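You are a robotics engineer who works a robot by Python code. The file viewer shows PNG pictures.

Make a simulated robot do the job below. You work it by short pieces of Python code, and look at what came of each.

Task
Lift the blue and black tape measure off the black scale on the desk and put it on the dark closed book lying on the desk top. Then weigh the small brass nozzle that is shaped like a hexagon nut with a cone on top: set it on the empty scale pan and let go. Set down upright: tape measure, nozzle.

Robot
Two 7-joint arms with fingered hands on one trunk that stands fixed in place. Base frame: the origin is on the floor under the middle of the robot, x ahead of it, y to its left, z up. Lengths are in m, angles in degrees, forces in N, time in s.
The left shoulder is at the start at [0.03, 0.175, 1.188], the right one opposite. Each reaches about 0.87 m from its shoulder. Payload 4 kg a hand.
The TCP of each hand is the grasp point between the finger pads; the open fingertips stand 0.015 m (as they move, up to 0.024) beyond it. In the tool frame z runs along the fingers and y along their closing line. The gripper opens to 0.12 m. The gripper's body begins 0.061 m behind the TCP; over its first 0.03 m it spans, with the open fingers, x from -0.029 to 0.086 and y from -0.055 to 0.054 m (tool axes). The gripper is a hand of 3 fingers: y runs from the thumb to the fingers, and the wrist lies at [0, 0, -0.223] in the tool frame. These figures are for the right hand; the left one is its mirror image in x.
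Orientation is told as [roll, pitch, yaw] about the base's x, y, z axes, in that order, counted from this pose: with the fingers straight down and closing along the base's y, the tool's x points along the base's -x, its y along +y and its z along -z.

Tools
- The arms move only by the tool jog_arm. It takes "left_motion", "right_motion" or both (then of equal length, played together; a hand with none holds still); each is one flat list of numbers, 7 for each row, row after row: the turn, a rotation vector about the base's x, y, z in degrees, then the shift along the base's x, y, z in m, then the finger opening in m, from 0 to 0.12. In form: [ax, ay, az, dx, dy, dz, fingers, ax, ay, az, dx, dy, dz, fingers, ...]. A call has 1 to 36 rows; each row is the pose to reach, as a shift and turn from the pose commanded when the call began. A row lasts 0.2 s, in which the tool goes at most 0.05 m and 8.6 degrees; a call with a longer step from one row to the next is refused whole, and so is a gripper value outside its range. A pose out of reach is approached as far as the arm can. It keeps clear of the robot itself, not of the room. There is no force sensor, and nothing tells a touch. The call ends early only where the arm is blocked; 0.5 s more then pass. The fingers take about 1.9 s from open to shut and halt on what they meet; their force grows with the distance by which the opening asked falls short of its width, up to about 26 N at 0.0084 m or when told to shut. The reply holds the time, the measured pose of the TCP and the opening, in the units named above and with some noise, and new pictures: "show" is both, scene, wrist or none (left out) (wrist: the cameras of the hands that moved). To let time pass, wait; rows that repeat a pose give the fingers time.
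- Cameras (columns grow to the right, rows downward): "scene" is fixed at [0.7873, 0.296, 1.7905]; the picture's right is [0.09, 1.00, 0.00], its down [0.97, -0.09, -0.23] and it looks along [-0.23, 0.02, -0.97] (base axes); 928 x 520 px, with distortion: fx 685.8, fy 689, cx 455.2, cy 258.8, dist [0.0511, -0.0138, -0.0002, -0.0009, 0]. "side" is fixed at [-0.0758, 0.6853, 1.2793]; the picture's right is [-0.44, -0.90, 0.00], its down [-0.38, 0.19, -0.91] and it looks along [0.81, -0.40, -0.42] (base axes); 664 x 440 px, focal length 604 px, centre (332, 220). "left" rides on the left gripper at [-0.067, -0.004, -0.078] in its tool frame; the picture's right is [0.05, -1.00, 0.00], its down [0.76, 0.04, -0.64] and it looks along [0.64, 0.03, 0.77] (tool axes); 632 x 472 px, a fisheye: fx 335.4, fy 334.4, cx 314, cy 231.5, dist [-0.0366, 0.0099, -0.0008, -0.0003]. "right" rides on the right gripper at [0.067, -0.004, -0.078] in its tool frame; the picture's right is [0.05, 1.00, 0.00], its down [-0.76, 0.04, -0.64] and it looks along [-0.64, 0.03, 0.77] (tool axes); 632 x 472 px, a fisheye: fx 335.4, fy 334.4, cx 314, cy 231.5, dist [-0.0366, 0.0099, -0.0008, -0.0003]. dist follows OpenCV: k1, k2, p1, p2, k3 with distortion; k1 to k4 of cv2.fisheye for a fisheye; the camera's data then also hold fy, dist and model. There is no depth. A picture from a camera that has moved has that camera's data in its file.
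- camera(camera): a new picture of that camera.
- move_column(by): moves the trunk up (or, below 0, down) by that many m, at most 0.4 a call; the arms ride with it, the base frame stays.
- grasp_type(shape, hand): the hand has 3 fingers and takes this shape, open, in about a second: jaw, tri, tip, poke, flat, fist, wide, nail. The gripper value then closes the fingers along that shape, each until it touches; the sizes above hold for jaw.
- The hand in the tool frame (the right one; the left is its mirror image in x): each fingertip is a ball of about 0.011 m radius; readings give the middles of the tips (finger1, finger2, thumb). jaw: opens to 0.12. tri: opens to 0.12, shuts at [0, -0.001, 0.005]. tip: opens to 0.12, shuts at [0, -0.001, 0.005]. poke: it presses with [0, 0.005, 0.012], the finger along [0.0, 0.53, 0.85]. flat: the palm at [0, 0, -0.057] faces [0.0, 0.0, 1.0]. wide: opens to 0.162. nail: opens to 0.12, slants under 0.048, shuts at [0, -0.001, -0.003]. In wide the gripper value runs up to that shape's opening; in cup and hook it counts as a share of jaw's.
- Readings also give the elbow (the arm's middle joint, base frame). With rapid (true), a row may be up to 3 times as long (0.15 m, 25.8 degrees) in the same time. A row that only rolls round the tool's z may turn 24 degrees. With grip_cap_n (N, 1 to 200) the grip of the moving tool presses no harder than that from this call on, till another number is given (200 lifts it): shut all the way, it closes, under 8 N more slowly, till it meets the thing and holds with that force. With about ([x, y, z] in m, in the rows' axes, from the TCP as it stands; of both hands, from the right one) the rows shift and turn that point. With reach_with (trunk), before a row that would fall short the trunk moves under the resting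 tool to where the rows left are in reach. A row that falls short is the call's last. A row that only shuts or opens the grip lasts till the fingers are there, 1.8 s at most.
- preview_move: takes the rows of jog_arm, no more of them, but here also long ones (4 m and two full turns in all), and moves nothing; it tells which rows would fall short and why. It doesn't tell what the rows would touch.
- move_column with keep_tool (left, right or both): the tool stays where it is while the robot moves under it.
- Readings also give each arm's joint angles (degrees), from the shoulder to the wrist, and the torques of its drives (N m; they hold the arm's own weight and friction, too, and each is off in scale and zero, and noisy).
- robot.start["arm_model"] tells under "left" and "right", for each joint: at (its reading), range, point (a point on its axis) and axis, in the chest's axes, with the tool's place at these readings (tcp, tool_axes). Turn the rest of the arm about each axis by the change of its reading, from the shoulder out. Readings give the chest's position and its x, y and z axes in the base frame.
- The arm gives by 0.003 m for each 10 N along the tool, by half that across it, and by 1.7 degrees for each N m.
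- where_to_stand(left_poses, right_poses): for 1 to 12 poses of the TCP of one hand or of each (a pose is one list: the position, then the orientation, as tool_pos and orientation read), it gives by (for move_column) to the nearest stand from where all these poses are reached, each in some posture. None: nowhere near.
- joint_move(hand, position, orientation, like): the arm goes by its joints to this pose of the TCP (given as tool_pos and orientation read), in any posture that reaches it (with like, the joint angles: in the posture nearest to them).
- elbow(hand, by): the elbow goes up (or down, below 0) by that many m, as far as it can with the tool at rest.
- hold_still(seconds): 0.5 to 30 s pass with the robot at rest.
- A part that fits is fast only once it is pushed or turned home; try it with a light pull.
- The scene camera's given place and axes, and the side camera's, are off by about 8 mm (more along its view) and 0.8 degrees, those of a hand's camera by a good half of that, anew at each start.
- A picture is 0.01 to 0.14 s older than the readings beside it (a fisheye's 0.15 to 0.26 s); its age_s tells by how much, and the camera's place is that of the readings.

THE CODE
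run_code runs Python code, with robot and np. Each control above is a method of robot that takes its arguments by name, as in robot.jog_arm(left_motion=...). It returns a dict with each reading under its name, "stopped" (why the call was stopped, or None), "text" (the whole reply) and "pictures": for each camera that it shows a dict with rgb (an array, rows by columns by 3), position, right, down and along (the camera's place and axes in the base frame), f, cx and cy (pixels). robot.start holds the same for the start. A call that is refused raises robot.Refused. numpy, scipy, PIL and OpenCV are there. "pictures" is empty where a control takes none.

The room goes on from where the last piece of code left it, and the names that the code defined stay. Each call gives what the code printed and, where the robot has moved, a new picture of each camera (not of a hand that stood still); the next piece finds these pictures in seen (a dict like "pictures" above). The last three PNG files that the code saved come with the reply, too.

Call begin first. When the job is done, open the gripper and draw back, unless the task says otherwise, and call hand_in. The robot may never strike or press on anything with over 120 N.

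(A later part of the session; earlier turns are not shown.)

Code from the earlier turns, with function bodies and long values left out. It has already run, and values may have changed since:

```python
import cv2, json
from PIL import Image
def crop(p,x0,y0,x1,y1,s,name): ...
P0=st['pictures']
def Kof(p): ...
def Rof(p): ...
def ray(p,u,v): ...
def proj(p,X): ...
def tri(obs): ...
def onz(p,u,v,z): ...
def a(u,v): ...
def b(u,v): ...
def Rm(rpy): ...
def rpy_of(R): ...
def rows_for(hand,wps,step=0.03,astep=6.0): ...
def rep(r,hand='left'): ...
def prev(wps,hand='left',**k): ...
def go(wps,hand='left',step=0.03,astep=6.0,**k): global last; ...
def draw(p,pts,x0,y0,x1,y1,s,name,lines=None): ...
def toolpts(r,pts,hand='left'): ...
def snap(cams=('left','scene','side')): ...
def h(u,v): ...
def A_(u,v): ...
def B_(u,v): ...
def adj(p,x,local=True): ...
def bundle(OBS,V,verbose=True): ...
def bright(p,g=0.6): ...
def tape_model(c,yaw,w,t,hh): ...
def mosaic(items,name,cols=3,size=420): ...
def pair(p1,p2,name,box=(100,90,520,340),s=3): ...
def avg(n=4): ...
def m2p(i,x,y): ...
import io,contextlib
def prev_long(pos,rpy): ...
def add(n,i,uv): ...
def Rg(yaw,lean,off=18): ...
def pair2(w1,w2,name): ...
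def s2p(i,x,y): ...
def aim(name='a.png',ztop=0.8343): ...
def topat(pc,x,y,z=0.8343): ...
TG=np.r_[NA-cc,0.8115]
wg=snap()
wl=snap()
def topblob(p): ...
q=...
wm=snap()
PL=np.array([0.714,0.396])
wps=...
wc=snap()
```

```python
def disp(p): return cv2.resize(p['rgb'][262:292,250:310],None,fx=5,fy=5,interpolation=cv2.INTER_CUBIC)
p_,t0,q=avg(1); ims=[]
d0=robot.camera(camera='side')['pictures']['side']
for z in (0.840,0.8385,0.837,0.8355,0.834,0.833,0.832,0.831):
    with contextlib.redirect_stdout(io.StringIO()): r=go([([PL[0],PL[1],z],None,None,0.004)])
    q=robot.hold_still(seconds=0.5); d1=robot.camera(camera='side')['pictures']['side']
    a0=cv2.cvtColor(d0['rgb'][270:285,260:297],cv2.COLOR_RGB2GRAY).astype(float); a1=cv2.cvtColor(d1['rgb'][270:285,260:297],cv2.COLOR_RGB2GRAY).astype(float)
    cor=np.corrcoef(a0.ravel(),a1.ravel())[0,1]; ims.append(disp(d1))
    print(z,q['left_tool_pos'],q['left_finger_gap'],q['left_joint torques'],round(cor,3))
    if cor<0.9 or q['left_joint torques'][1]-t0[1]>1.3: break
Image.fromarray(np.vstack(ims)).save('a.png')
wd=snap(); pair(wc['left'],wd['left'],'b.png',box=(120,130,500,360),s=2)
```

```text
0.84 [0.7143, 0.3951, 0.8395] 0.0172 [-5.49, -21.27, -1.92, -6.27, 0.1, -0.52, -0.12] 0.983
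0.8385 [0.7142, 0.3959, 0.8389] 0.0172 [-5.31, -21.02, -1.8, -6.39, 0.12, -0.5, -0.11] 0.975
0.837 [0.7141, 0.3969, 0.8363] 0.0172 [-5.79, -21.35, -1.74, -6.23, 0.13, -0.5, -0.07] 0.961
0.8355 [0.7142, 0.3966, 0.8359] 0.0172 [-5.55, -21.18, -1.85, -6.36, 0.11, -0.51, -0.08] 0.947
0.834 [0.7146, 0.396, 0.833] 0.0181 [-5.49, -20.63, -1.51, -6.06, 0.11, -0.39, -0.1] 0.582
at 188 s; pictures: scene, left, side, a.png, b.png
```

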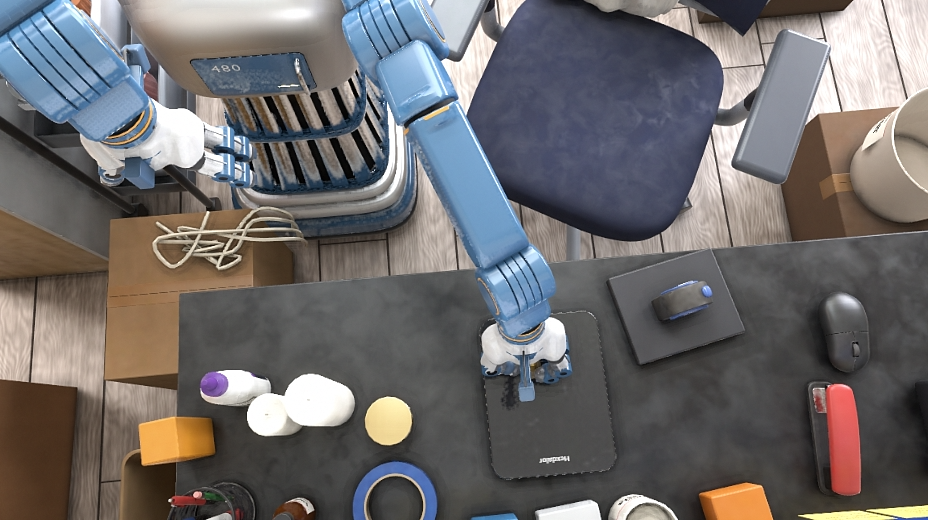

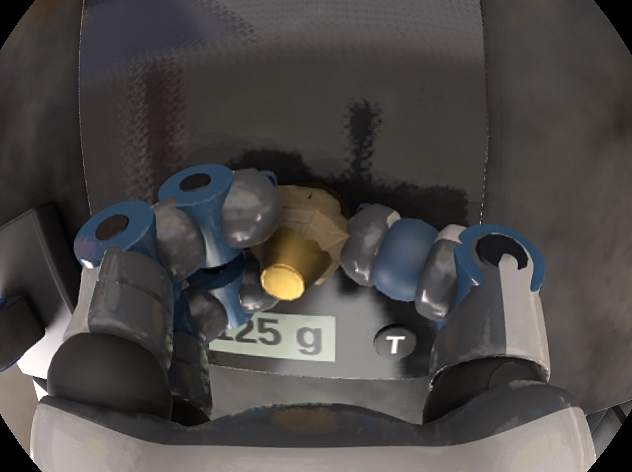

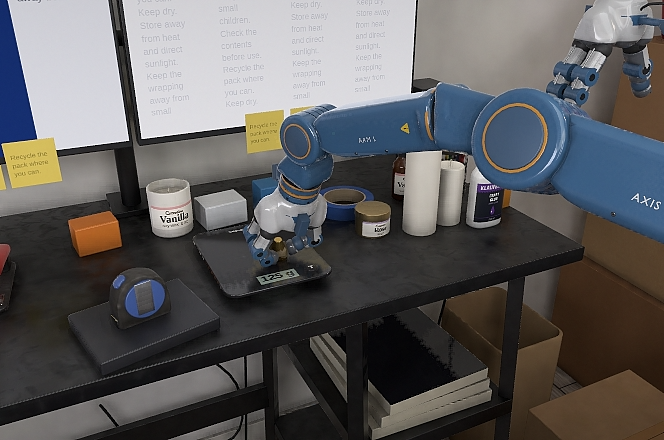

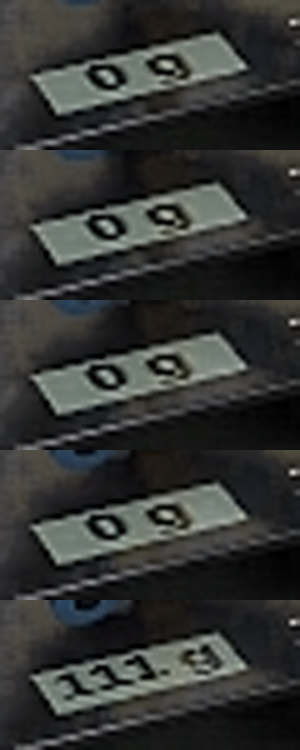

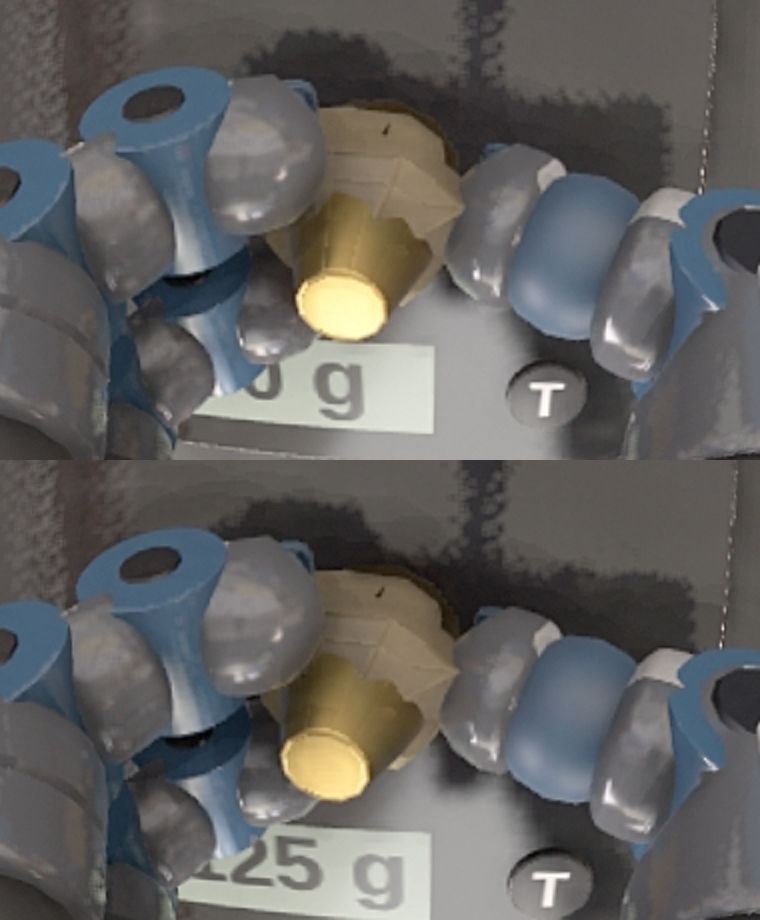

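```python
r=go([(None,None,0.012),(None,None,0.016),(None,None,0.0195),(None,None,0.0195),(None,None,0.023),(None,None,0.023),(None,None,0.027),(None,None,0.027),(None,None,0.032),(None,None,0.038),(None,None,0.046)])
q=robot.hold_still(seconds=1.0); rep(q)
```

```text
t 191.9 stopped None pos [0.7146, 0.396, 0.8327] ori [7.2, -20.9, -1.5] gap 0.0455 elbow [0.3479, 0.2605, 1.0936] chest z 1.049
  q [7.1, 72.7, -40.7, 32.0, 23.1, 51.7, 65.1] tq [-5.43, -20.93, -1.57, -6.13, 0.12, -0.49, -0.09] tips [[-0.0145, 0.0336, -0.0033], [0.015, 0.0332, -0.0026], [0.0001, -0.0346, -0.0061]]
t 192.9 stopped None pos [0.7146, 0.396, 0.8327] ori [7.2, -20.9, -1.5] gap 0.0456 elbow [0.3479, 0.2605, 1.0936] chest z 1.049
  q [7.1, 72.7, -40.7, 32.0, 23.1, 51.7, 65.1] tq [-5.37, -21.05, -1.5, -5.96, 0.08, -0.45, -0.1] tips [[-0.0145, 0.0336, -0.0033], [0.0144, 0.0339, -0.003], [0.0001, -0.0346, -0.0061]]
at 193 s; pictures: scene, left, side
```

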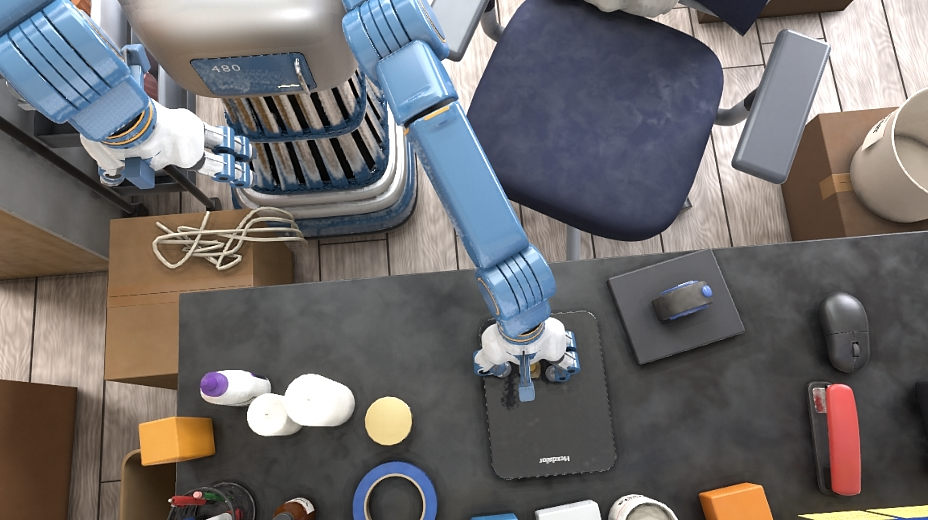

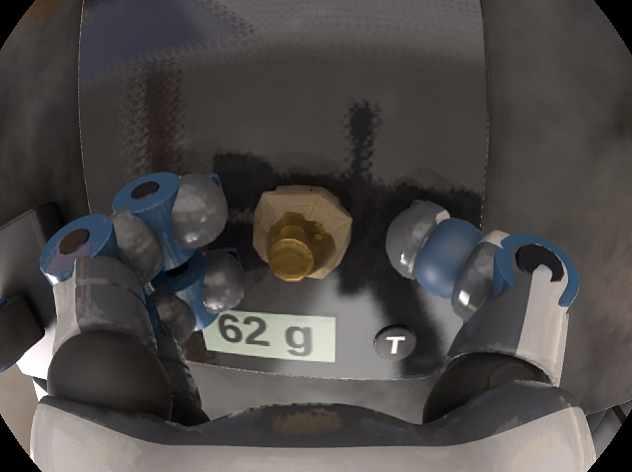

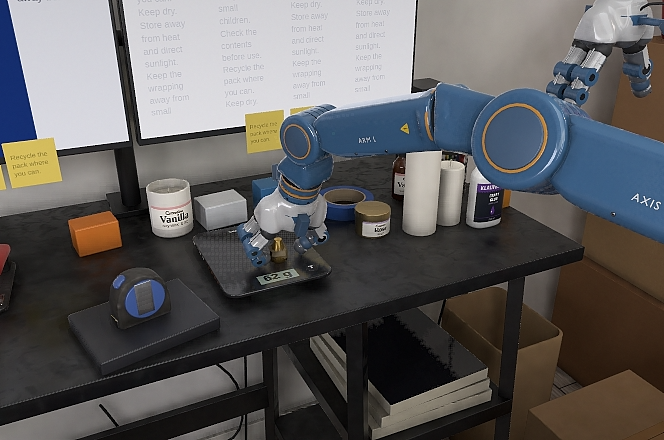

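```python
r=go([([0.708,0.394,0.855],None,None,0.006),([0.69,0.388,0.90],None,0.06,0.015),([0.52,0.38,1.02],[0,-30,0],0.12,0.03)],grip_cap_n=200)
q=robot.hold_still(seconds=4); rep(q)
wf=snap()
crop(wf['side'],50,170,410,390,3.5,'a.png')
crop(wf['scene'],420,230,780,500,3.5,'b.png')
d=cv2.absdiff(wf['scene']['rgb'],P0['scene']['rgb']); Image.fromarray(np.clip(d.astype(int)*3,0,255).astype(np.uint8)).save('c.png')
```

```text
t 196.4 stopped None pos [0.5193, 0.3804, 1.0181] ori [0.2, -30.0, -0.1] gap 0.1162 elbow [0.1501, 0.2656, 1.3444] chest z 1.0495
  q [-20.1, 17.3, -48.6, 101.7, 16.2, 31.8, 50.2] tq [-1.9, -8.44, 0.69, -6.43, 0.36, -0.42, -0.06] tips [[-0.0154, 0.0681, 0.0049], [0.015, 0.0682, 0.0052], [0.0001, -0.0701, 0.0047]]
t 200.4 stopped None pos [0.5196, 0.3808, 1.0178] ori [0.0, -29.8, -0.1] gap 0.1196 elbow [0.1548, 0.2649, 1.3459] chest z 1.0495
  q [-20.0, 17.4, -48.6, 101.5, 16.2, 32.0, 50.3] tq [-2.36, -8.27, 0.54, -6.07, 0.27, -0.53, -0.1] tips [[-0.0148, 0.0716, 0.0042], [0.0151, 0.0713, 0.0045], [-0.0002, -0.0717, 0.0027]]
at 201 s; pictures: scene, left, side, a.png, b.png, c.png
```

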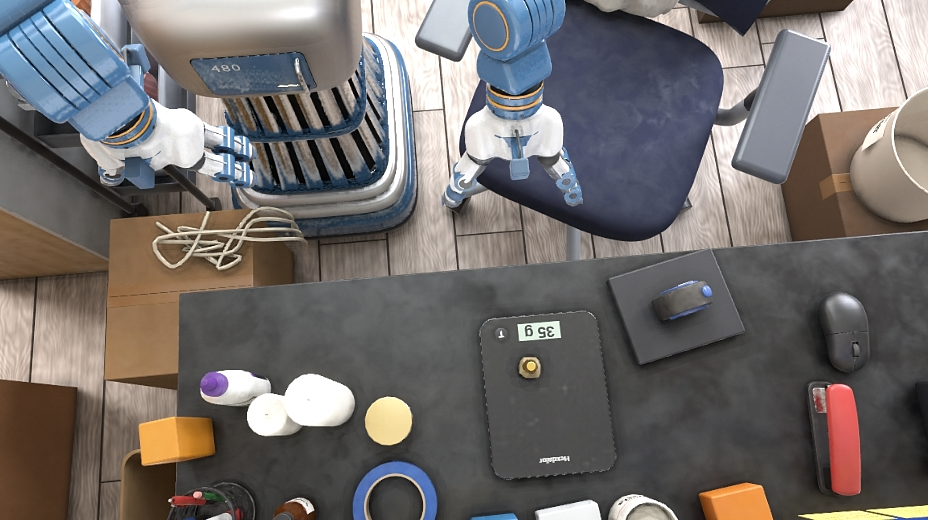

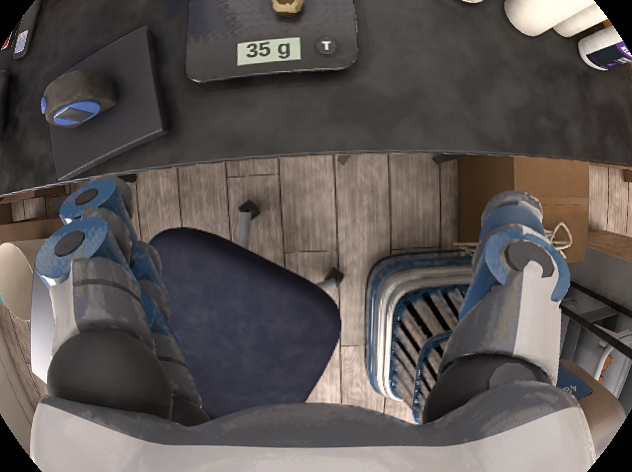

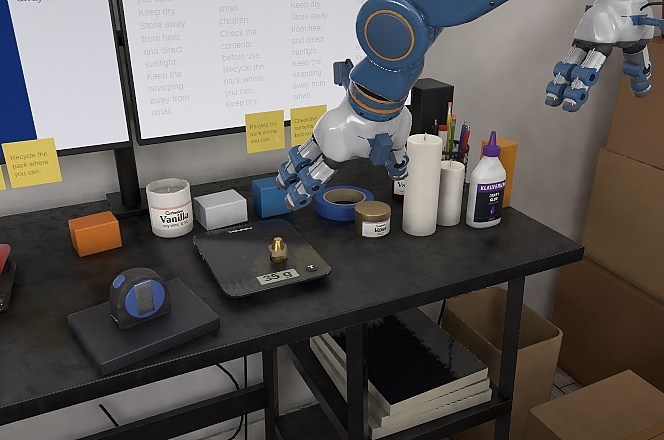

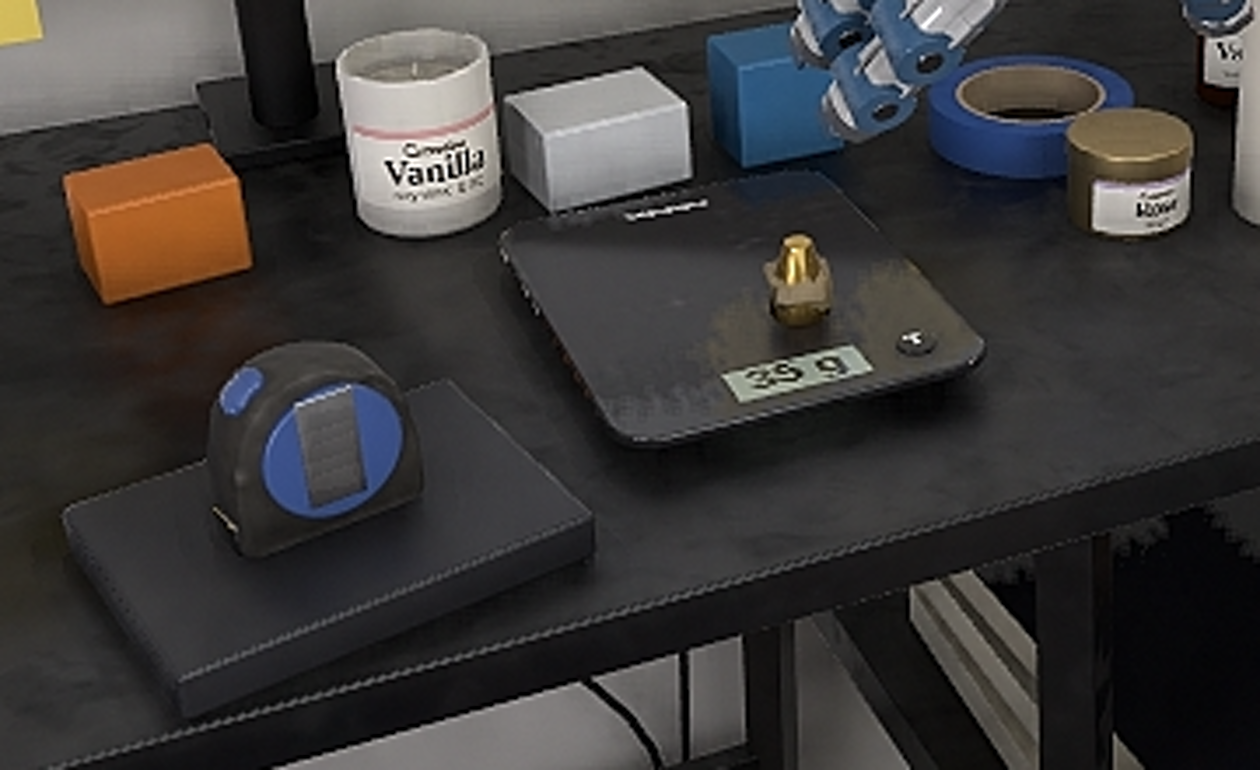

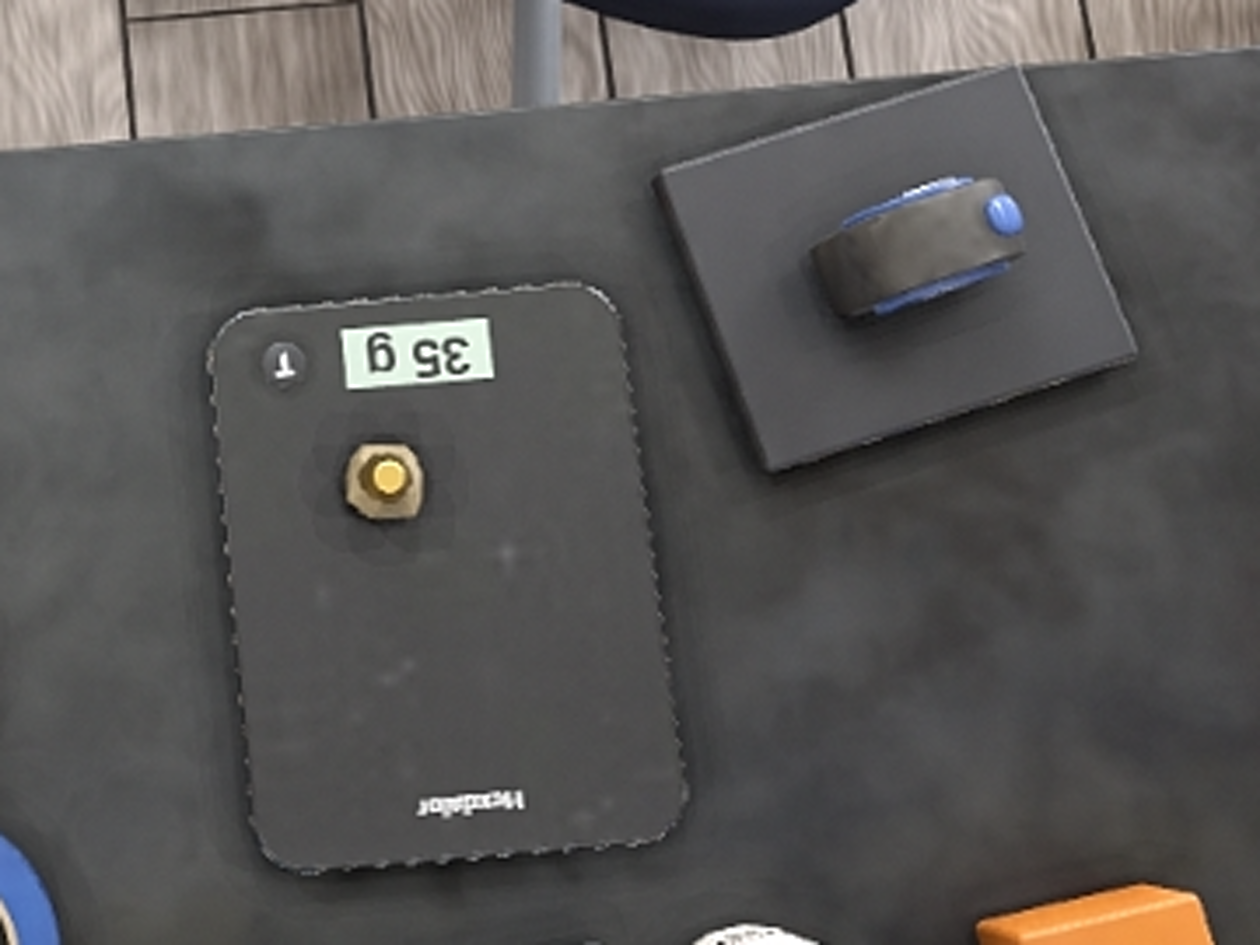

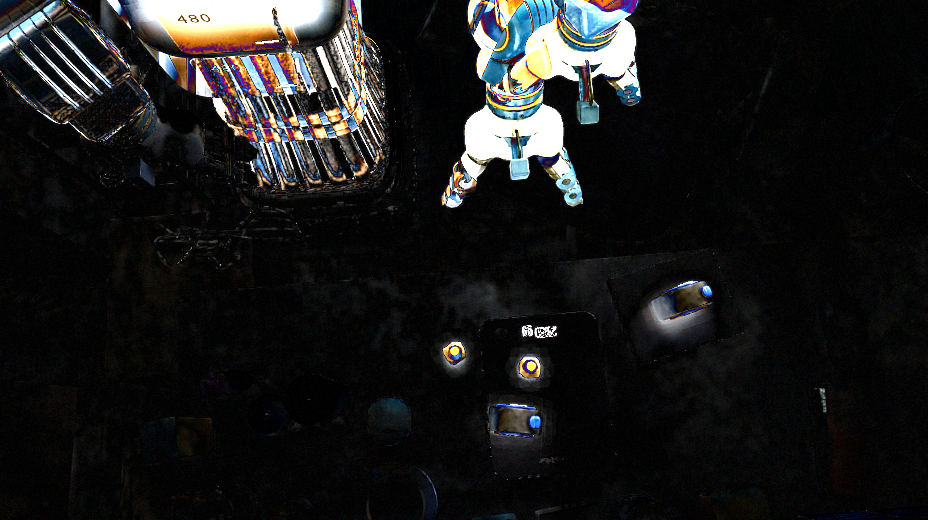

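```python
q=robot.hold_still(seconds=5); w=snap(('scene','side'))
crop(w['scene'],420,230,780,500,3,'a.png')
```

```text
at 206 s; pictures: scene, side, a.png
```

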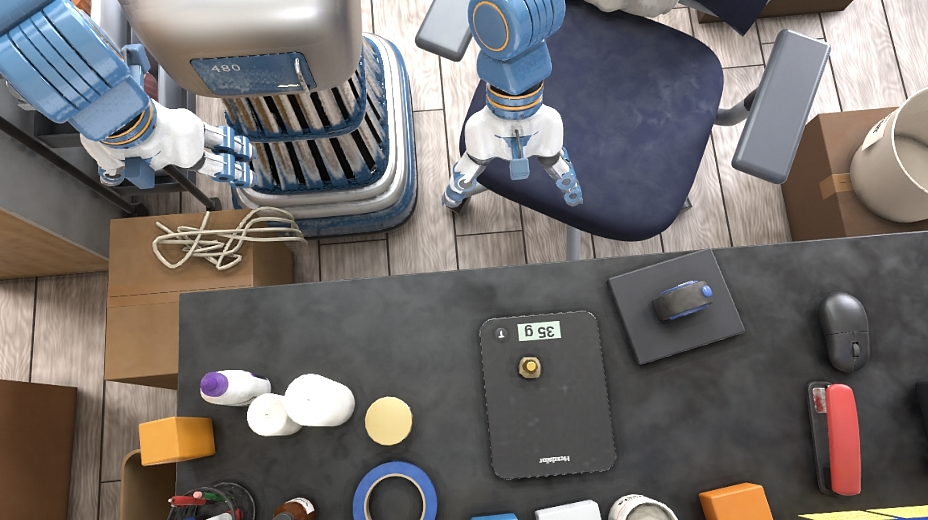

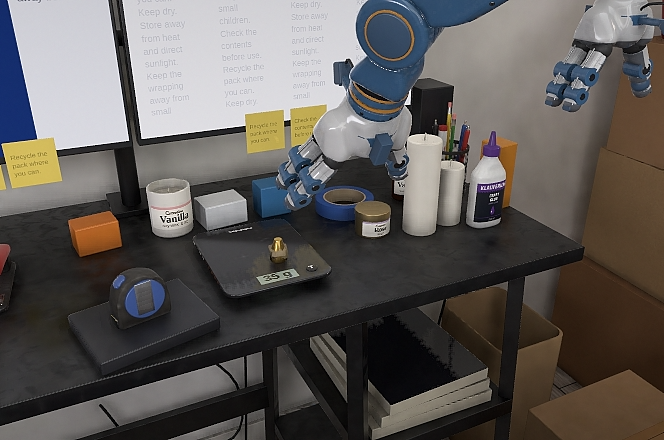

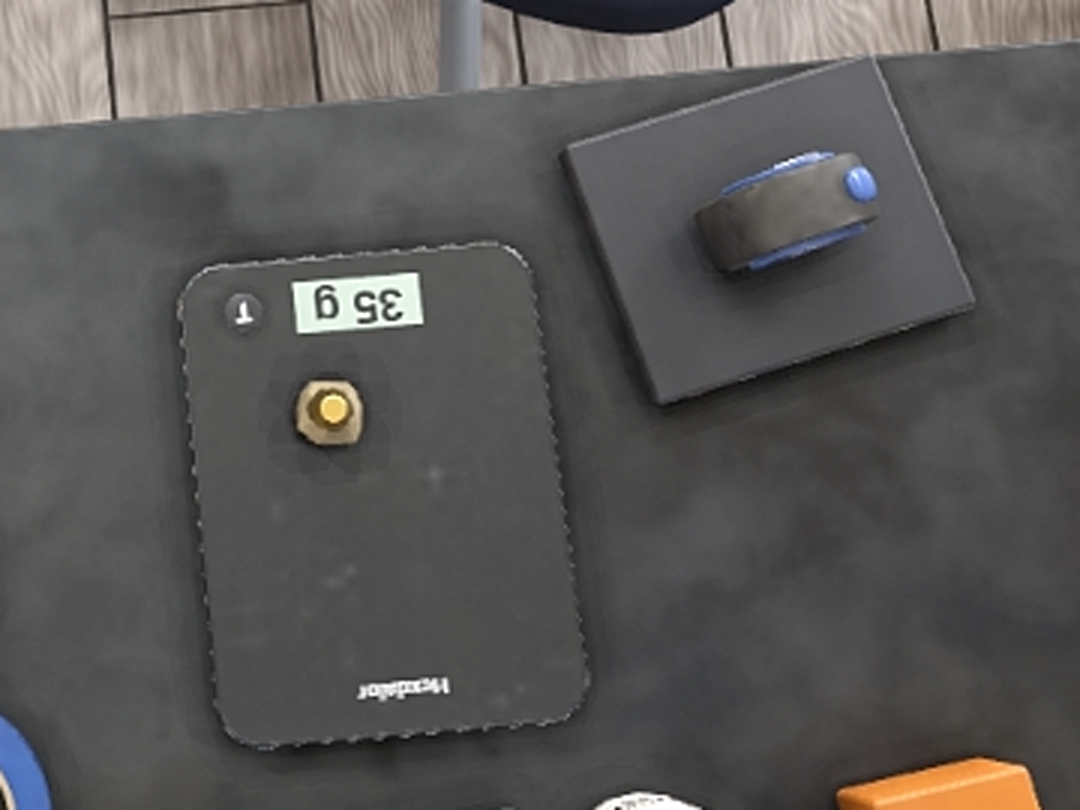

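Request:
hand_in()

```text
Handed in.
```

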